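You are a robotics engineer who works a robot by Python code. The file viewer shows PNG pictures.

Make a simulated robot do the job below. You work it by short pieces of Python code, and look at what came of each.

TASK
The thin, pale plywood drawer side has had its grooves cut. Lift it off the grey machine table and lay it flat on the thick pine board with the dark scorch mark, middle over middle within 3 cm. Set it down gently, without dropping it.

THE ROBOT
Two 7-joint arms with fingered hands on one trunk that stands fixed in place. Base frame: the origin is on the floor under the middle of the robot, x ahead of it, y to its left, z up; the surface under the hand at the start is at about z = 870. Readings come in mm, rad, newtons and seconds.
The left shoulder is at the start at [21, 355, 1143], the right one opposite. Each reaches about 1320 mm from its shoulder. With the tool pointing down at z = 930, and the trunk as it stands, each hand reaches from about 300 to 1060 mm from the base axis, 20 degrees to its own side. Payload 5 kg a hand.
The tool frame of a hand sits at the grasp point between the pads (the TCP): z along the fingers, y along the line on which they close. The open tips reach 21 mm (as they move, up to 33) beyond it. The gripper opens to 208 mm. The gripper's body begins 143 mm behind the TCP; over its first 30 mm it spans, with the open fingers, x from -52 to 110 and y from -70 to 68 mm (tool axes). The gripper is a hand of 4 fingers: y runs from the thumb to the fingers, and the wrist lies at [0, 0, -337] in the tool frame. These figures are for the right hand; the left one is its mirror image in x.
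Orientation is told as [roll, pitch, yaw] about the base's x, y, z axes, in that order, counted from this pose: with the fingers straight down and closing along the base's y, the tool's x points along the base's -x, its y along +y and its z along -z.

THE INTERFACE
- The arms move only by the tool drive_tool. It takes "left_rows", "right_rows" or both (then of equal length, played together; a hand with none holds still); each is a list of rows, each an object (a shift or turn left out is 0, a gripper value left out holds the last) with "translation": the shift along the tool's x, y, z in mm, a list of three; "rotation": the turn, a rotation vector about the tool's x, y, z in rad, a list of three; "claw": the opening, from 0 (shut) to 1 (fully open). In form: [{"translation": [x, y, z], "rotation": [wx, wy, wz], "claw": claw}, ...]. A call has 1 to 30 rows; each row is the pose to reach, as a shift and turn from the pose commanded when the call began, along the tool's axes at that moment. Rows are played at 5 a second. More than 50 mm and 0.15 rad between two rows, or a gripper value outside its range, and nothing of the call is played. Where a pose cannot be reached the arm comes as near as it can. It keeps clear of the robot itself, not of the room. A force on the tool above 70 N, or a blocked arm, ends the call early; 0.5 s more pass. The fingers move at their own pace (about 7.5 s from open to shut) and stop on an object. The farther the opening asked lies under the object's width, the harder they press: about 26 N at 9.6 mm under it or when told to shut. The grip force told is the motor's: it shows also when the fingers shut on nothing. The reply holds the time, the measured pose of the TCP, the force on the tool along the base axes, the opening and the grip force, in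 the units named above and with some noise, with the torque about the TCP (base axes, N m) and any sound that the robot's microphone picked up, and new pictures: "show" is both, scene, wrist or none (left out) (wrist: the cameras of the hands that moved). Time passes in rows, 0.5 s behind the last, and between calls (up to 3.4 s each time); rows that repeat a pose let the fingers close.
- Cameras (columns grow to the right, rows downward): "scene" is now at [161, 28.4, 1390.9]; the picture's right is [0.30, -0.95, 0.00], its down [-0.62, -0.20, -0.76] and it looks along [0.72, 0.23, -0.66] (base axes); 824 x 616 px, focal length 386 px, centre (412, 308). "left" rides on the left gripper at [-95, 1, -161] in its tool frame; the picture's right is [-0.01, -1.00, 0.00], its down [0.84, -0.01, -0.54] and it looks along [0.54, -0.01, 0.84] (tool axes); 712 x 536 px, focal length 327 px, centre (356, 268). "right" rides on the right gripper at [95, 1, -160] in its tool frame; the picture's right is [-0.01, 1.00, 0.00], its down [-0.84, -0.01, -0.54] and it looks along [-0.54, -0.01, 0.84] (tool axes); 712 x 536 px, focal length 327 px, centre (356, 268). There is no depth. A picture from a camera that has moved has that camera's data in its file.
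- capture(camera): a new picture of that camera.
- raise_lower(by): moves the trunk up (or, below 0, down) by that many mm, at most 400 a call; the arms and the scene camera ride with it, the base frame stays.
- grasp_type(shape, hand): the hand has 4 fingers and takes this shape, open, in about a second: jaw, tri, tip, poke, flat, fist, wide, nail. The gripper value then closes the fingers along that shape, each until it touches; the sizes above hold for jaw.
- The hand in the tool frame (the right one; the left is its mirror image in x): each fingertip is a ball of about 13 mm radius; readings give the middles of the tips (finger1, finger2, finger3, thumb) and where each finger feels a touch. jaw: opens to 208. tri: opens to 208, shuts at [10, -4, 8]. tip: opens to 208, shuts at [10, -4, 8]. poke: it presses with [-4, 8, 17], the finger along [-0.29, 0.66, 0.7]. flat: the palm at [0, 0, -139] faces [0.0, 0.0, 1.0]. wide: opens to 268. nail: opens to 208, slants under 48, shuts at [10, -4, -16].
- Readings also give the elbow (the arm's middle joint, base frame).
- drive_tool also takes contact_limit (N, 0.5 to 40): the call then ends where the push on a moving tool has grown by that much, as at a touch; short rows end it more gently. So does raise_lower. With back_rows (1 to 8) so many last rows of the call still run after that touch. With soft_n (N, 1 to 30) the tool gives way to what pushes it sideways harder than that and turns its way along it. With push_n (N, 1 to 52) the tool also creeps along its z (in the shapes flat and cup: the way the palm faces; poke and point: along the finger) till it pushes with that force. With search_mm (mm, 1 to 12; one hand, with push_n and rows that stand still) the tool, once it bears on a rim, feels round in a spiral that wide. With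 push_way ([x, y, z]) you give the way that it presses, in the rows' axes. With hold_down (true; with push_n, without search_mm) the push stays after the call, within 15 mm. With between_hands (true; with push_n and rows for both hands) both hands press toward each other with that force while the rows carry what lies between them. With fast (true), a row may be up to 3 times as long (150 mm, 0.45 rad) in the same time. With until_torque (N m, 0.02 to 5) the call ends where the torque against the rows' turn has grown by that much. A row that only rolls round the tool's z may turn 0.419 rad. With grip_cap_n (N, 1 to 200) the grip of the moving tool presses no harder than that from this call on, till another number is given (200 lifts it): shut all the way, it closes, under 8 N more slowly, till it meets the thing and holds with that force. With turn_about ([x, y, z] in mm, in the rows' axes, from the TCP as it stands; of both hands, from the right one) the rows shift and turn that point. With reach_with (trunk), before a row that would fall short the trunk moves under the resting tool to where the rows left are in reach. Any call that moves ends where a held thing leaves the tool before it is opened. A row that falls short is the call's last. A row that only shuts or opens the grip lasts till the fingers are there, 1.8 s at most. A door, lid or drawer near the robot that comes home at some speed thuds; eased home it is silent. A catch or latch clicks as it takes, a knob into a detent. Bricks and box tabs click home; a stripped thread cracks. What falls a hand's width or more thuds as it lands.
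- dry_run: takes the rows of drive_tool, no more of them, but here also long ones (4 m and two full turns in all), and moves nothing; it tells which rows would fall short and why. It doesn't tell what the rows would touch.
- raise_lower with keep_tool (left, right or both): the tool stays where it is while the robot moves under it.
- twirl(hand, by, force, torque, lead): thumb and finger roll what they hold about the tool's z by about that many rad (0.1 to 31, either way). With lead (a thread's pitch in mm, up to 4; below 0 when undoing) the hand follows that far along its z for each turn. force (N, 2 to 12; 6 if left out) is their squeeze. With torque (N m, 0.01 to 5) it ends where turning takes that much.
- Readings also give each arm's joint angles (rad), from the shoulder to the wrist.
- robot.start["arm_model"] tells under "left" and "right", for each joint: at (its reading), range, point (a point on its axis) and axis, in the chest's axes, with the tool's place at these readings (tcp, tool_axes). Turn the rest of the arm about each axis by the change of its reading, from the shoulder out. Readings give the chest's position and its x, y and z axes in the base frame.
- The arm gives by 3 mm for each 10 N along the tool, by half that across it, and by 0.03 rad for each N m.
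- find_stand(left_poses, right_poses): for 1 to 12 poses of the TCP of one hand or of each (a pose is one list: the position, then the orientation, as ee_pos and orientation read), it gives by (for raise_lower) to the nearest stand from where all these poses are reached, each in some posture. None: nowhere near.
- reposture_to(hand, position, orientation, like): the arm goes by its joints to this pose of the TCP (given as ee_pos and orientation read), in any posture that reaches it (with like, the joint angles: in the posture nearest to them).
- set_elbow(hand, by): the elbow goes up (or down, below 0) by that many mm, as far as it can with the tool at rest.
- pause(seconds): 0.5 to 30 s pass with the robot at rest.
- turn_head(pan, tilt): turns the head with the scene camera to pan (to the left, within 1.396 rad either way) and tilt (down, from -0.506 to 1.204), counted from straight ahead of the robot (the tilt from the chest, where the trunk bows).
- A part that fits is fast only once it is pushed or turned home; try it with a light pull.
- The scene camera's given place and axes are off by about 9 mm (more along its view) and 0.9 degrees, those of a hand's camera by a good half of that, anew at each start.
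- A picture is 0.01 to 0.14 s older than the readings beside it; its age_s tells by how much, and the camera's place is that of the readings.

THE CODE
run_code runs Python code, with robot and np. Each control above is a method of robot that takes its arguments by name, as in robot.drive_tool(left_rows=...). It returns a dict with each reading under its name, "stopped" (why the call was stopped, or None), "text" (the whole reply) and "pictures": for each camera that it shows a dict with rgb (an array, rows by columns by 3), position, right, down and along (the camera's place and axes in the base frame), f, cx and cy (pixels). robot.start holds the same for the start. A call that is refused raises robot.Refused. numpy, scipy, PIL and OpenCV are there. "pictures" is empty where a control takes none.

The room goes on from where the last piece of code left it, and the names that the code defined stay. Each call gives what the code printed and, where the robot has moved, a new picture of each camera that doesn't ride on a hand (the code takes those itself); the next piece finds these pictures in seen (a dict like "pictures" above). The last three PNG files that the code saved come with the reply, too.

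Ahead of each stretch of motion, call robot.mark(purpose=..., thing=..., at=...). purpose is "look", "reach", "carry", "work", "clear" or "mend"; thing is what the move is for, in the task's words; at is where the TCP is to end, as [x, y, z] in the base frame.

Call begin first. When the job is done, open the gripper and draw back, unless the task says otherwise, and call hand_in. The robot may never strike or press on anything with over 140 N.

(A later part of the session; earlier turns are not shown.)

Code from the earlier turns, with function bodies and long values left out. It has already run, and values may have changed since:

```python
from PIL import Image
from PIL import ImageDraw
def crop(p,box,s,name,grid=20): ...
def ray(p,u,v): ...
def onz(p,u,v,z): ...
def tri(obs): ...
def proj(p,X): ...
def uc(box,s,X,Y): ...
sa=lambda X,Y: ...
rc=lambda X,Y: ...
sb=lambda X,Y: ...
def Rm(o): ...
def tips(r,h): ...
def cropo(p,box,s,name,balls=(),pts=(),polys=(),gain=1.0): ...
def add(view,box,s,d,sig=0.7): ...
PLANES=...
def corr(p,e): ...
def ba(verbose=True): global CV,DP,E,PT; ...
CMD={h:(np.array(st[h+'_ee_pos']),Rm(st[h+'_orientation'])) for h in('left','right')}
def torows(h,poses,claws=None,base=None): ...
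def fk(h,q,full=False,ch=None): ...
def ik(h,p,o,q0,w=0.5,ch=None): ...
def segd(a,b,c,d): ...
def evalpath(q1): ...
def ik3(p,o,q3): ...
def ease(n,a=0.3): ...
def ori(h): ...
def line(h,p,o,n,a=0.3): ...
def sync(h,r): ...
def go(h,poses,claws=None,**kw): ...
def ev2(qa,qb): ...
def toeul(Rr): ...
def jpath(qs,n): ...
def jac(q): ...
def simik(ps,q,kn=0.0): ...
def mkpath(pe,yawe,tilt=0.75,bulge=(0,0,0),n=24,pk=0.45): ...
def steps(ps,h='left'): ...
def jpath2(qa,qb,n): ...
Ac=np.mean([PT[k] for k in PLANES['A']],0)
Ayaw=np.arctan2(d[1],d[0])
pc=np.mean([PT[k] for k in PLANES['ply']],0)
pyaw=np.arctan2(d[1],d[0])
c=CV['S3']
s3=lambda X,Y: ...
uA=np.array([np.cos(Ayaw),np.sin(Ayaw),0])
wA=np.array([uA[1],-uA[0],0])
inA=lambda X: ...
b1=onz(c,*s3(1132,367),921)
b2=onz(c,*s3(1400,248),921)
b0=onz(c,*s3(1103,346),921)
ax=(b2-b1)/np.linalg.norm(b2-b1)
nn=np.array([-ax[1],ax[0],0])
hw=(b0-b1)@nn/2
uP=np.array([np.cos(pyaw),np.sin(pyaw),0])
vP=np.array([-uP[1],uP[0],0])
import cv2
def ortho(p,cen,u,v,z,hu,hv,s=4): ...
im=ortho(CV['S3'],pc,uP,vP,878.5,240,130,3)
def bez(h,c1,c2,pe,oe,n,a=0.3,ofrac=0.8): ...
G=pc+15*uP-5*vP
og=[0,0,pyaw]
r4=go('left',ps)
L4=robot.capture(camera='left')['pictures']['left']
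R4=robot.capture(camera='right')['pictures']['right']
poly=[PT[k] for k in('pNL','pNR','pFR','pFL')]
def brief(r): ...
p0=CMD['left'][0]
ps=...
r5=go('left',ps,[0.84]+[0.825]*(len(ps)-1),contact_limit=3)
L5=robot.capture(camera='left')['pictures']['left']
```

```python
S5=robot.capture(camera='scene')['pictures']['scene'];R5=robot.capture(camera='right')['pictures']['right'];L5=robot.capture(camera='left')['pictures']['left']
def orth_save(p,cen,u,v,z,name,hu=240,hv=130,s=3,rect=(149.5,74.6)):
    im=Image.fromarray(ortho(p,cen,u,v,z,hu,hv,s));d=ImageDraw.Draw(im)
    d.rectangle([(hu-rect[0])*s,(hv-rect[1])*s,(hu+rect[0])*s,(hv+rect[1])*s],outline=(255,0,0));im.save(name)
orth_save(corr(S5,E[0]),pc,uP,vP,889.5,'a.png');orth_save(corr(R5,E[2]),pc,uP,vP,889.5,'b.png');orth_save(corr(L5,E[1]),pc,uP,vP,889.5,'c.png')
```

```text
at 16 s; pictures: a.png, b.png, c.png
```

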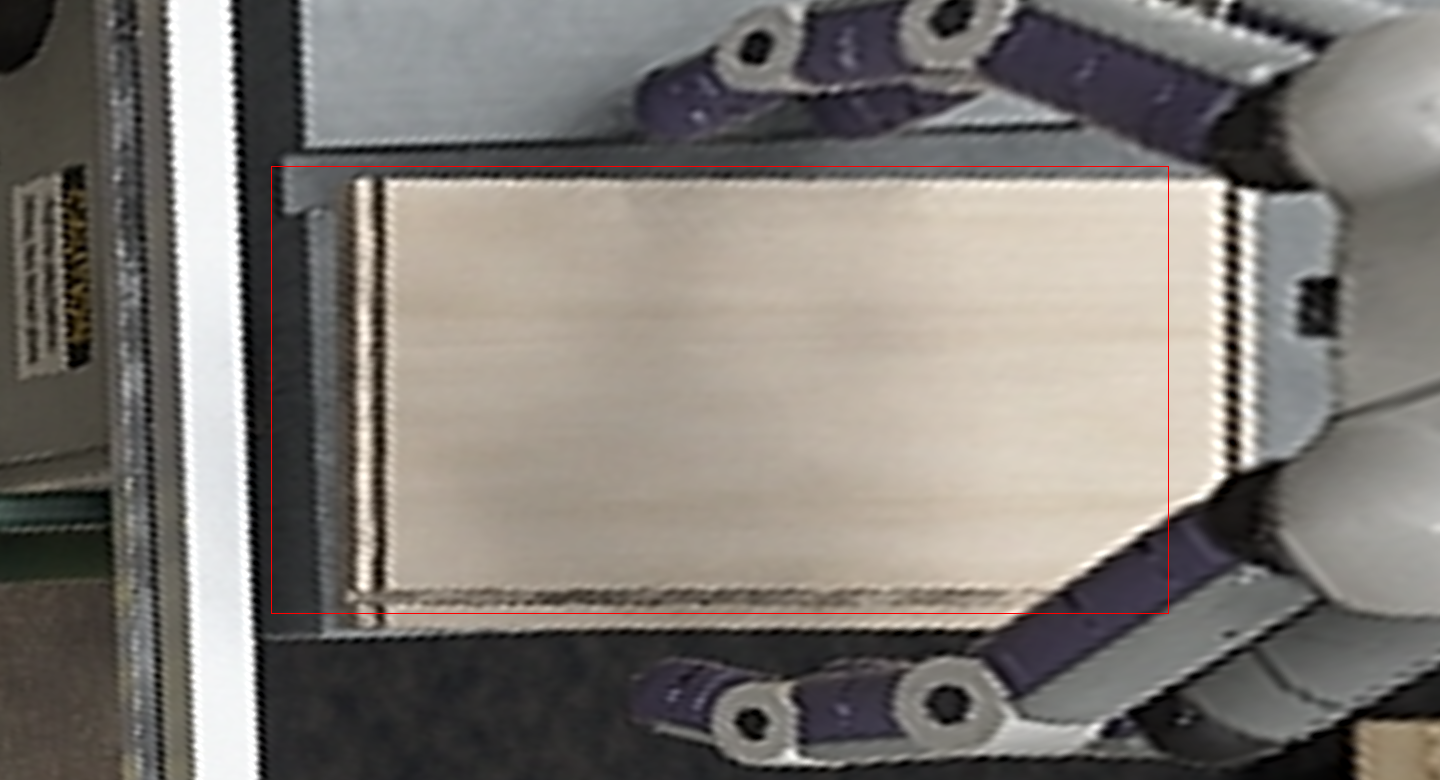

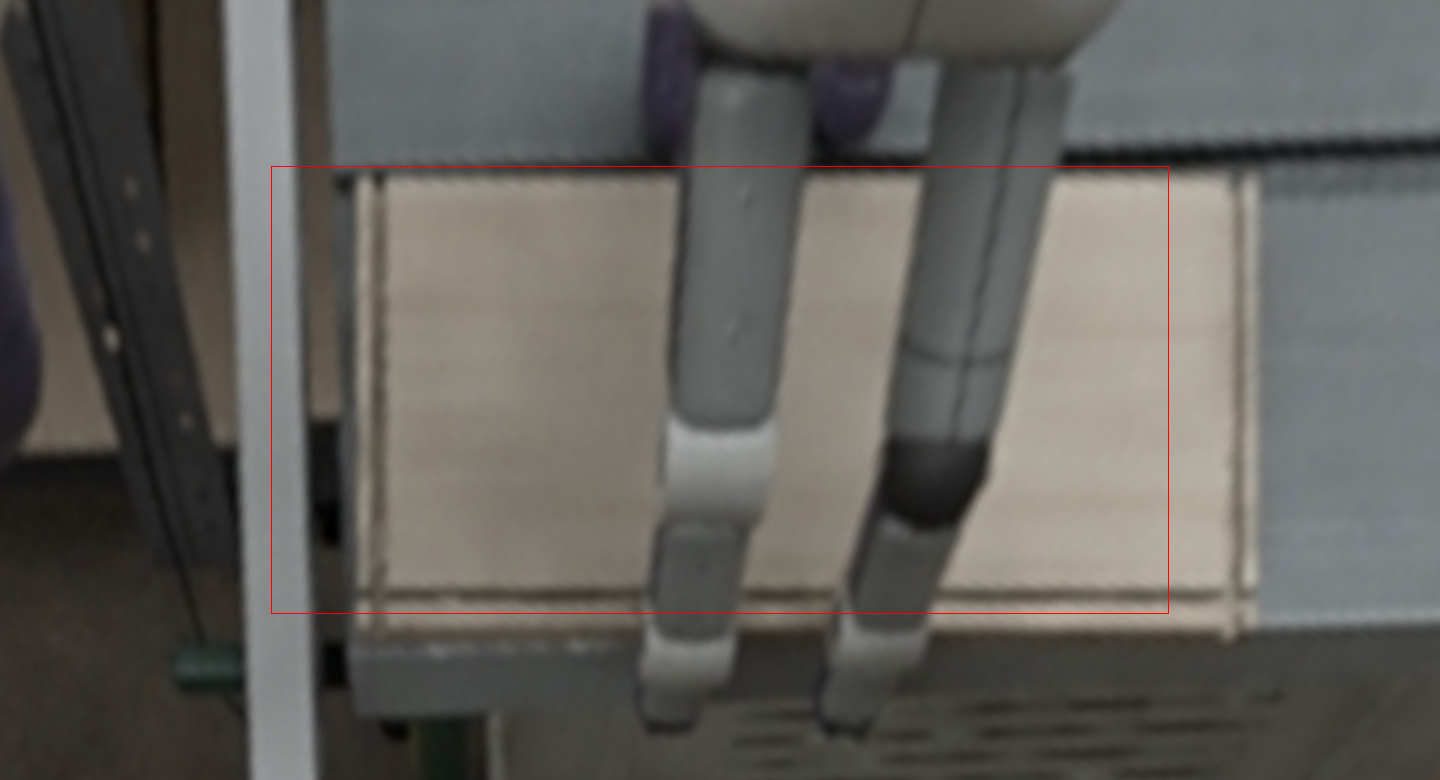

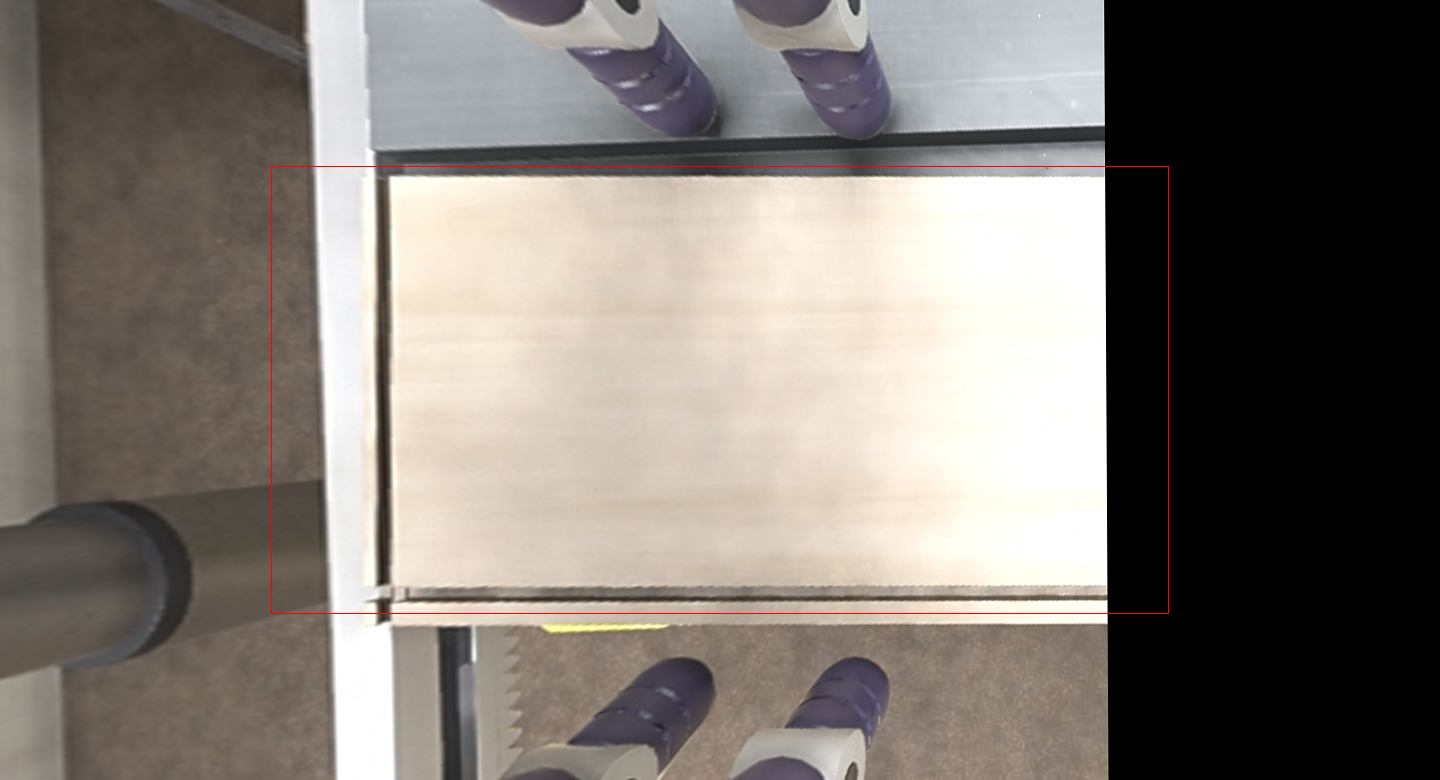

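```python
pc0=pc.copy();pc=pc0+29*uP-4.3*vP
G=pc+15*uP-2.7*vP
p0=CMD['left'][0];Gm=pc+15*uP
way=[(0.1,904),(0.4,905.5),(0.75,905.5),(1,905)]
ps=[(np.r_[p0[:2]+(Gm[:2]-p0[:2])*s,z],og) for s,z in way]+[(np.r_[G[:2],z],og) for z in(903.5,902,900.8,899.8,898.8,897.8,896.8,896)]
cl=[0.80,0.78,0.76,0.745]+[0.745]*8
robot.mark(purpose='reach',thing='plywood drawer side',at=[float(G[0]),float(G[1]),899])
r6=go('left',ps,cl,contact_limit=3);brief(r6);print(tips(r6,'left'),(tips(r6,'left')-pc0)@np.c_[uP,vP])
L6=robot.capture(camera='left')['pictures']['left'];S6=robot.capture(camera='scene')['pictures']['scene']
orth_save(corr(L6,E[1]),pc,uP,vP,890,'a.png');orth_save(corr(S6,E[0]),pc,uP,vP,890,'b.png')
```

```text
clock: 17.4
left_ee_pos: [785.2, -149.5, 906.2]
left_orientation: [-0.008, 0.0, -0.394]
left_contact_force: [-0.4, -0.9, -0.2]
left_ft_torque: [0.02, -0.02, 0.0]
left_finger_gap: 154.9
left_gripper_force: 0.1
left_shape: jaw
left_fingertips: [[-29.0, 92.2, 7.6], [29.4, 92.0, 8.2], [28.8, -92.4, 7.9], [-28.3, -92.2, 7.8]]
left_joint angles: [1.618, -0.152, -1.669, 0.895, -1.463, 1.513, -0.922]
left_elbow: [519.9, 243.4, 1265.6]
left joints allow a turn about the tool's z of: [2.094, -3.84]
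stopped in row 3 (left hand): the force on the tool changed by as much as was asked; the commanded pose now lies on the row's line, as far along as the tool got
[[ 847.3  -75.6  897.9]
 [ 793.3  -53.3  897.3]
 [ 723.1 -223.8  899. ]
 [ 775.9 -245.6  899.1]] [[ 50.8  88.1]
 [ -7.6  87.8]
 [ -6.9 -96.6]
 [ 50.2 -96.3]]
at 17 s; pictures: scene, a.png, b.png
```

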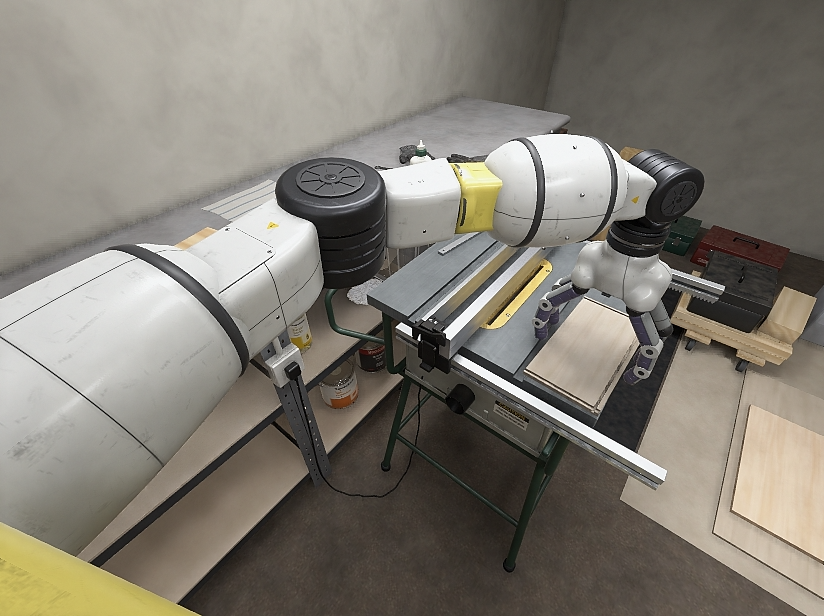

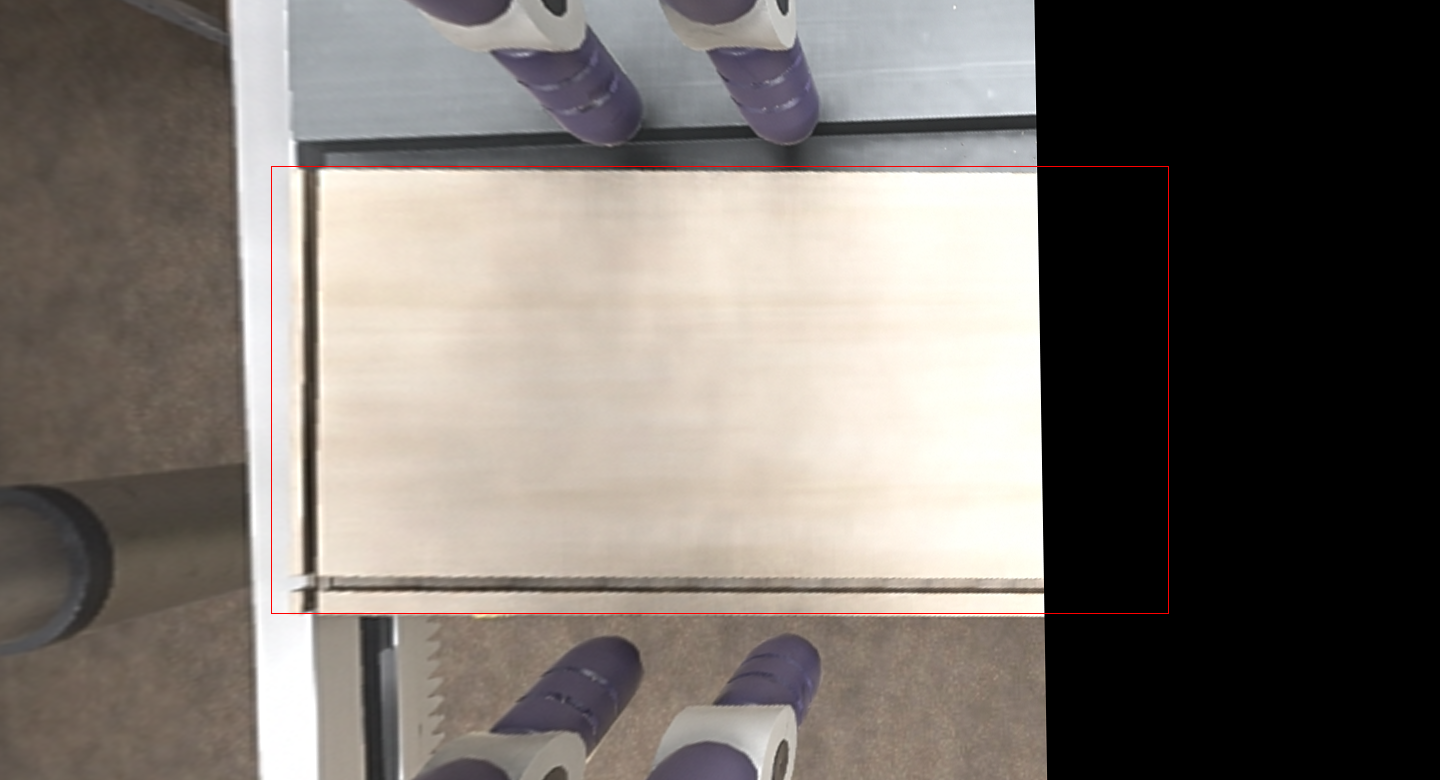

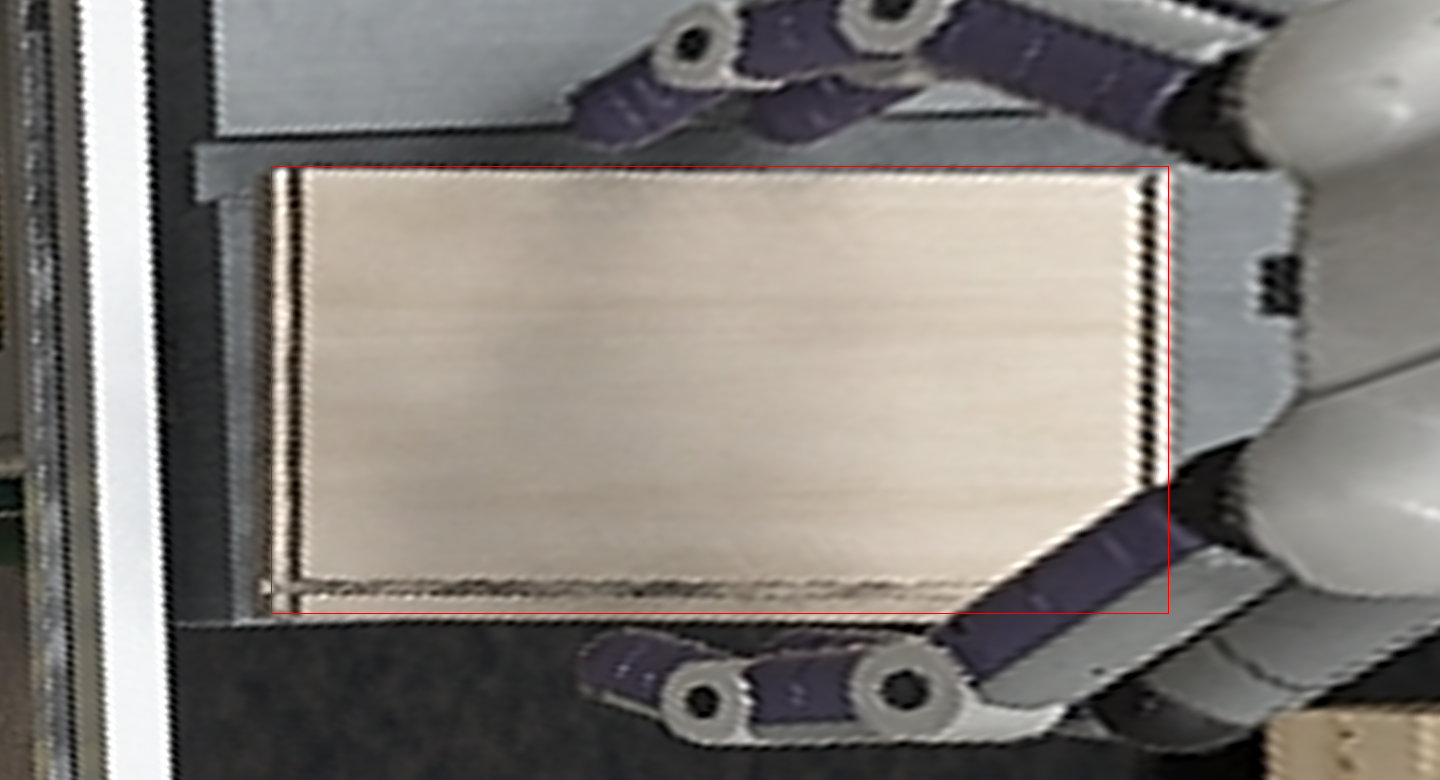

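```python
G=pc+15*uP-3.0*vP;og=[0.003,0,pyaw-0.003]
p0=CMD['left'][0];Gm=pc+15*uP-0.7*vP
way=[(0.2,906),(0.42,906),(0.64,905.5),(0.85,905),(1,904.5)]
ps=[(np.r_[p0[:2]+(Gm[:2]-p0[:2])*s,z],og) for s,z in way]+[(np.r_[G[:2],z],og) for z in(903.3,902,900.8,899.8,898.8,897.8,896.8,896)]
r7=go('left',ps,contact_limit=4);brief(r7);print(tips(r7,'left'),(tips(r7,'left')-pc0)@np.c_[uP,vP])
L7=robot.capture(camera='left')['pictures']['left'];S7=robot.capture(camera='scene')['pictures']['scene']
orth_save(corr(L7,E[1]),pc,uP,vP,891,'a.png');cropo(S7,(500,270,690,430),7,'b.png',gain=1.3)
```

```text
clock: 20.0
left_ee_pos: [805.4, -159.6, 901.7]
left_orientation: [0.013, 0.002, -0.391]
left_contact_force: [-0.7, -0.5, 1.0]
left_ft_torque: [0.12, -0.01, 0.0]
left_finger_gap: 157.6
left_gripper_force: 0.0
left_shape: jaw
left_fingertips: [[-29.0, 92.2, 7.6], [28.9, 91.7, 8.7], [28.8, -92.4, 7.9], [-28.3, -92.2, 7.8]]
left_touch: [-, [28.0, 98.7, 23.2], -, -]
left_joint angles: [1.607, -0.232, -1.679, 0.74, -1.47, 1.529, -0.993]
left_elbow: [506.9, 198.4, 1258.2]
left joints allow a turn about the tool's z of: [1.92, -4.014]
stopped in row 10 (left hand): the force on the tool changed by as much as was asked; the commanded pose now lies on the row's line, as far along as the tool got
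[[ 867.4  -85.3  895.2]
 [ 813.7  -63.7  894.3]
 [ 743.6 -233.9  892.7]
 [ 796.5 -255.5  892.6]] [[ 73.   86.7]
 [ 15.1  86.1]
 [ 15.9 -98. ]
 [ 73.  -97.6]]
at 20 s; pictures: scene, a.png, b.png
```

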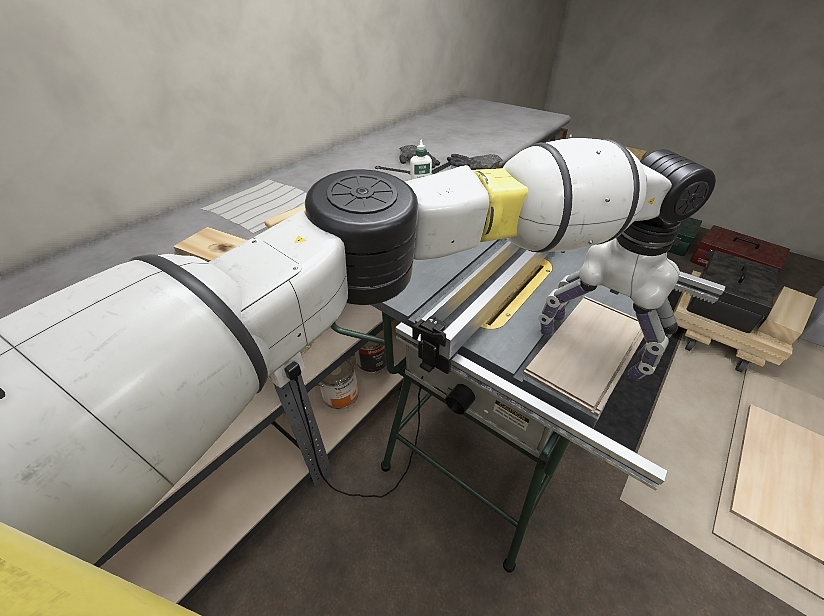

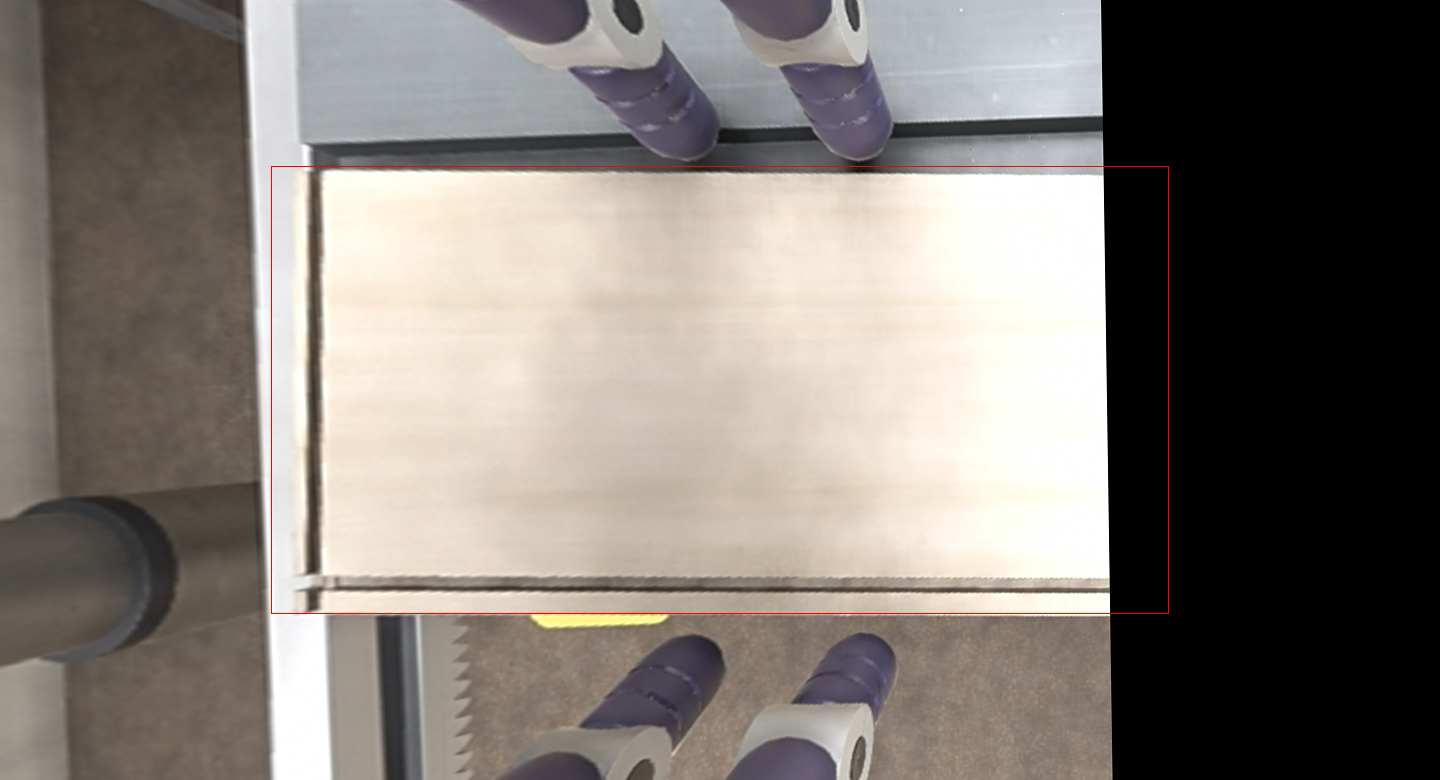

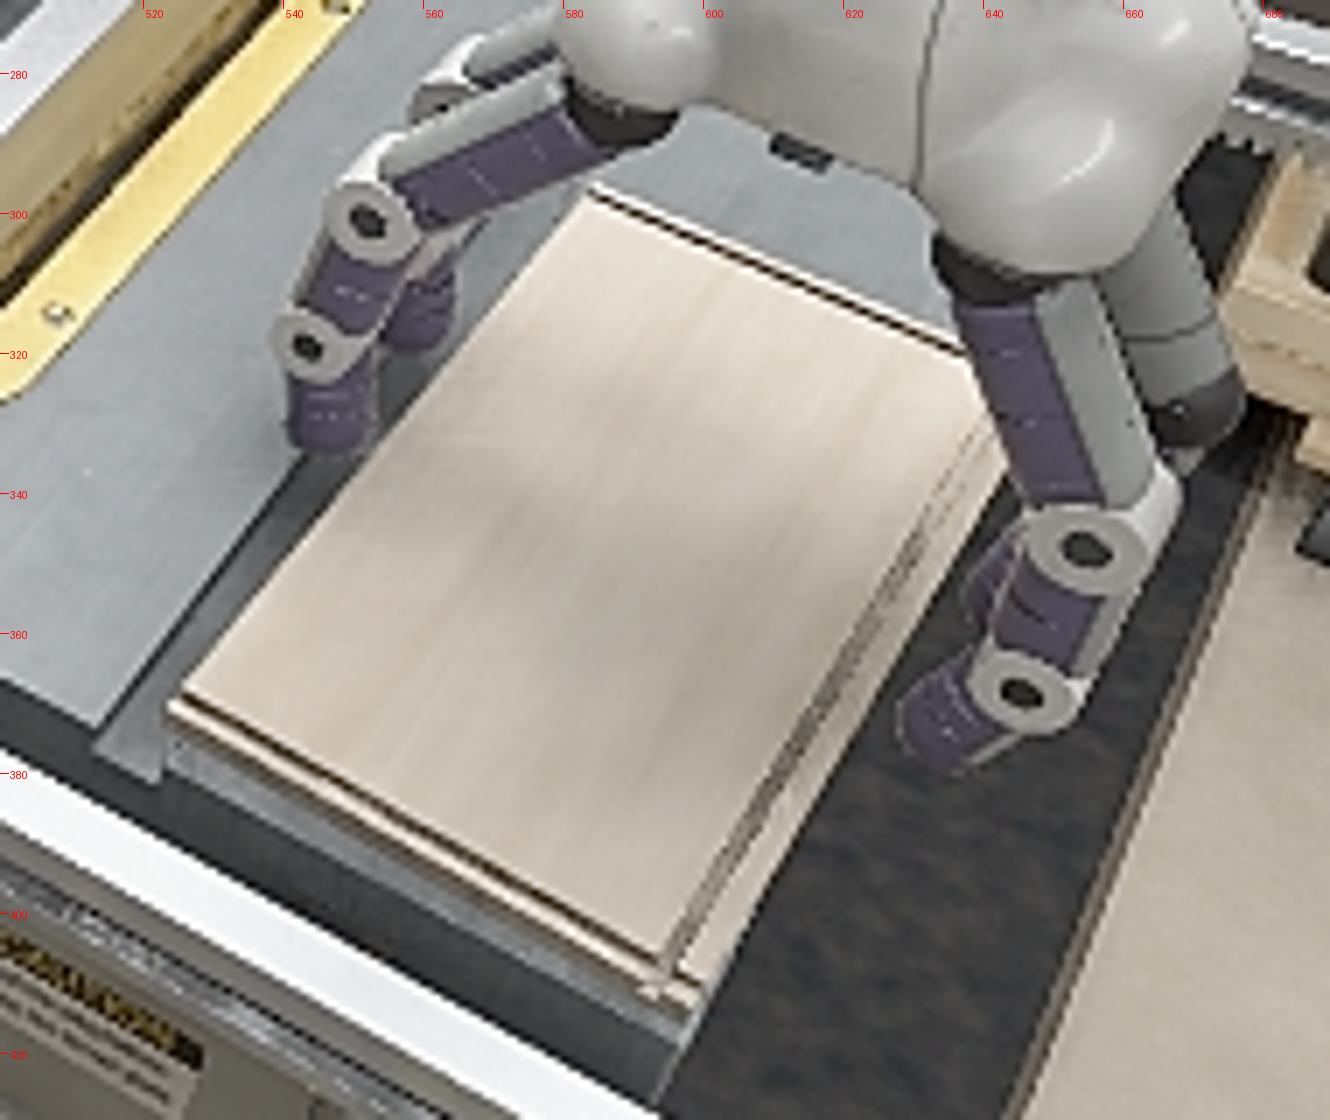

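```python
p0=CMD['left'][0];G=p0-2.8*vP;og=[0.012,0,pyaw-0.004]
ps=[(np.r_[G[:2],z],og) for z in(902.3,902.3,902,901,900,899,898,897,896.2)]
r8=go('left',ps,[0.73]*len(ps),contact_limit=5);brief(r8);print(tips(r8,'left'),(tips(r8,'left')-pc0)@np.c_[uP,vP])
L8=robot.capture(camera='left')['pictures']['left'];S8=robot.capture(camera='scene')['pictures']['scene']
orth_save(corr(L8,E[1]),pc,uP,vP,890,'a.png');cropo(S8,(500,270,690,430),7,'b.png',gain=1.3)
```

```text
clock: 22.1
left_ee_pos: [803.9, -163.2, 897.1]
left_orientation: [0.008, -0.002, -0.399]
left_contact_force: [-0.5, 0.1, 0.5]
left_ft_torque: [0.06, -0.02, 0.03]
left_finger_gap: 151.9
left_gripper_force: 0.0
left_shape: jaw
left_fingertips: [[-29.2, 89.0, 8.3], [29.6, 89.1, 7.5], [29.4, -88.5, 8.9], [-28.7, -88.8, 8.0]]
left_touch: [[-30.1, 79.5, 16.7], [30.4, 95.9, 16.6], -, -]
left_joint angles: [1.602, -0.229, -1.679, 0.75, -1.473, 1.517, -0.995]
left_elbow: [506.9, 202.4, 1253.7]
left joints allow a turn about the tool's z of: [1.92, -4.014]
[[ 865.4  -92.5  889.6]
 [ 811.3  -69.6  890.3]
 [ 742.5 -233.3  887.4]
 [ 795.9 -256.1  888.4]] [[ 74.   79.4]
 [ 15.2  79.7]
 [ 14.6 -97.8]
 [ 72.7 -98.4]]
at 22 s; pictures: scene, a.png, b.png
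```

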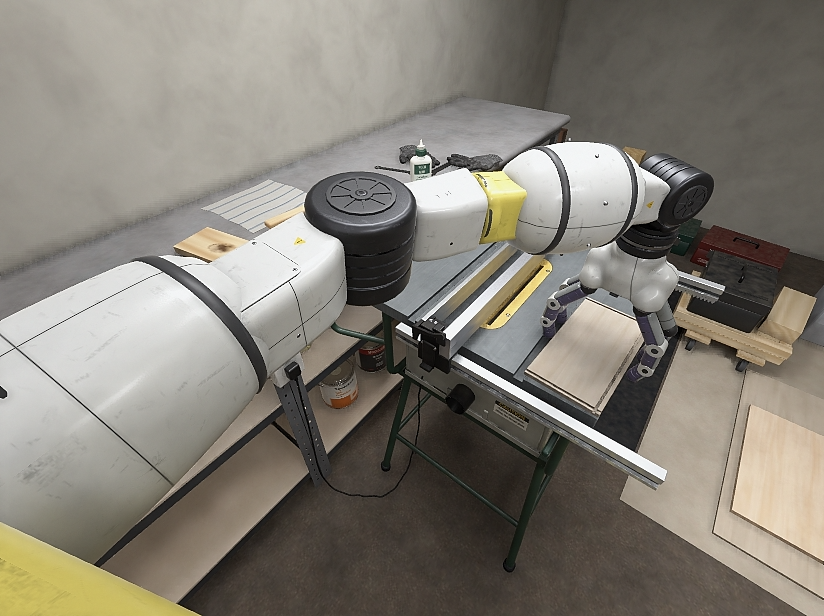

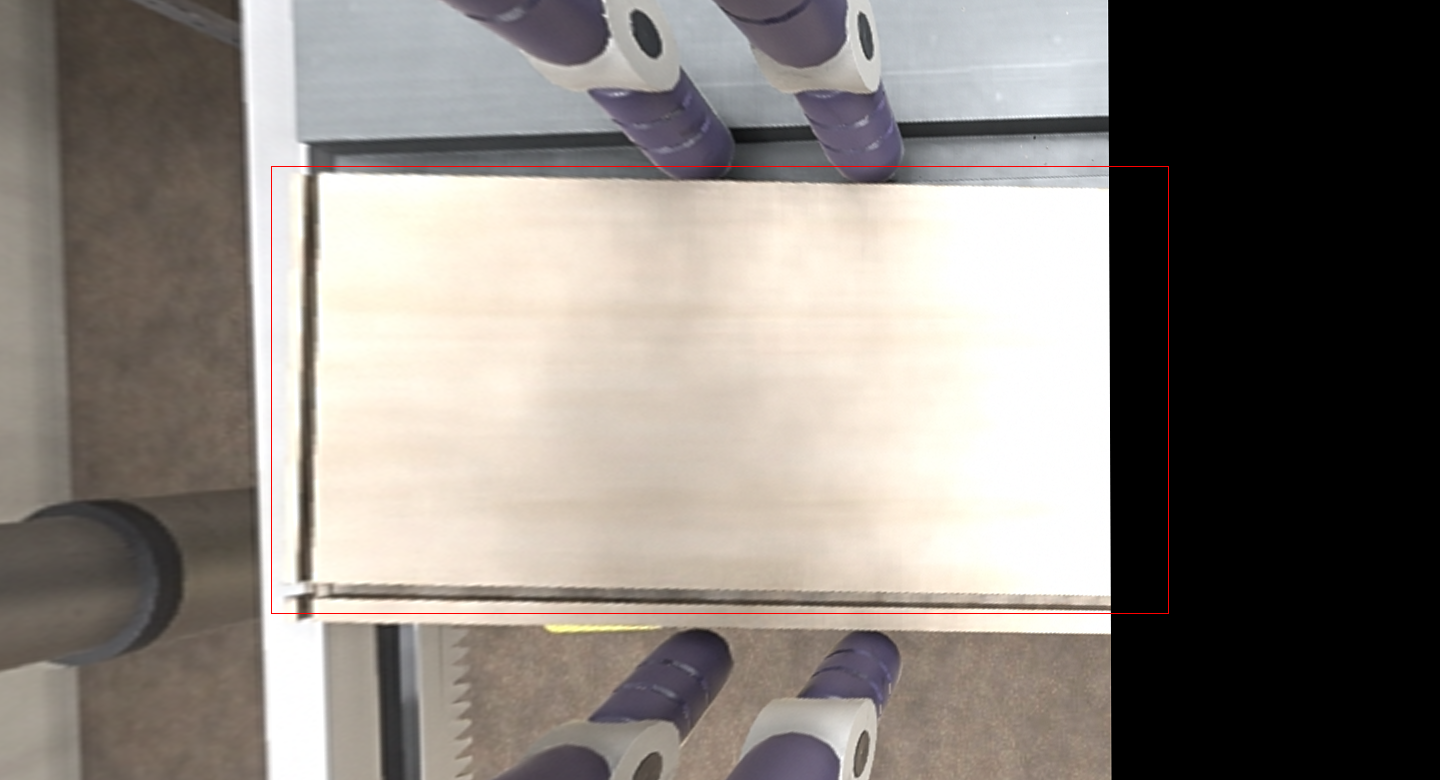

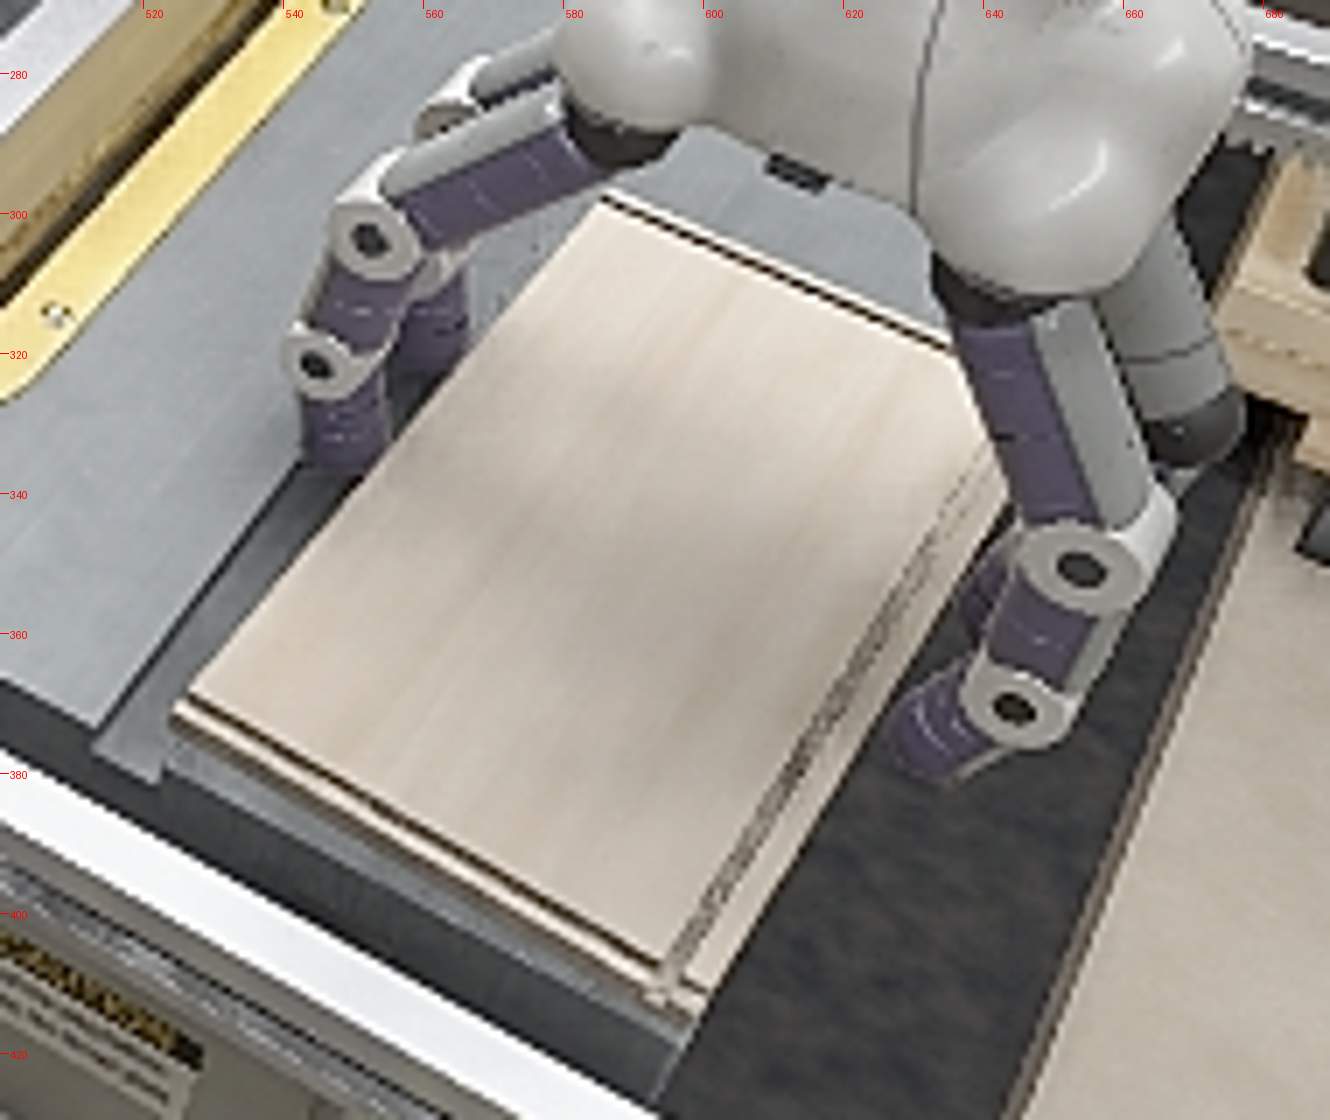

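```python
p0=CMD['left'][0];og=ori('left');G=p0+1.2*vP
r9=go('left',[(G,og)]*3,[0.665]*3);brief(r9);print(r9.get('left_touch'))
t=r9.get('left_touch')
if r9['left_gripper_force']>12 and t is not None and all(isinstance(x,(list,tuple)) for x in t) and 140<r9['left_finger_gap']<153:
    robot.mark(purpose='carry',thing='plywood drawer side',at=[820,773,956])
    r10=go('left',[(G+[0,0,dz],og) for dz in(2,6,13,23,33,40)]);brief(r10)
L10=robot.capture(camera='left')['pictures']['left'];S10=robot.capture(camera='scene')['pictures']['scene'];R10=robot.capture(camera='right')['pictures']['right']
cropo(L10,(0,0,712,536),2,'a.png');cropo(S10,(500,250,690,420),7,'b.png',gain=1.3);cropo(R10,(260,250,490,430),6,'c.png',gain=1.3)
```

```text
clock: 23.2
left_ee_pos: [804.0, -161.1, 896.7]
left_orientation: [0.006, -0.004, -0.399]
left_contact_force: [0.6, 1.6, -1.1]
left_mean force: [0.52, 0.92, 0.17]
left_ft_torque: [-0.05, -0.06, 0.05]
left_finger_gap: 143.4
left_gripper_force: 18.7
left_shape: jaw
left_fingertips: [[-28.4, 84.9, 9.3], [28.7, 85.3, 8.9], [28.9, -84.2, 8.1], [-29.2, -83.2, 7.5]]
left_touch: [[-28.6, 76.1, 9.2], [29.9, 75.4, 8.3], [29.3, -73.7, 8.5], [-30.1, -74.7, 8.9]]
left_joint angles: [1.604, -0.223, -1.679, 0.759, -1.473, 1.515, -0.991]
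left_elbow: [509.1, 205.3, 1258.8]
left joints allow a turn about the tool's z of: [1.92, -4.014]
[[-28.6, 76.1, 9.2], [29.9, 75.4, 8.3], [29.3, -73.7, 8.5], [-30.1, -74.7, 8.9]]
clock: 24.8
left_ee_pos: [804.3, -162.4, 935.8]
left_orientation: [0.005, -0.003, -0.402]
left_contact_force: [0.0, 0.0, -2.4]
left_ft_torque: [-0.02, -0.08, 0.01]
left_finger_gap: 143.9
left_gripper_force: 15.0
left_shape: jaw
left_fingertips: [[-28.4, 84.9, 9.3], [28.7, 85.3, 8.9], [29.4, -84.0, 9.5], [-28.4, -84.2, 8.8]]
left_touch: [[-29.0, 74.8, 9.4], [30.3, 74.5, 7.9], [28.4, -75.3, 9.4], [-29.9, -75.2, 9.0]]
left_joint angles: [1.642, -0.227, -1.656, 0.75, -1.454, 1.553, -1.0]
left_elbow: [508.1, 206.4, 1276.4]
left joints allow a turn about the tool's z of: [1.92, -4.014]
at 25 s; pictures: scene, a.png, b.png, c.png
```

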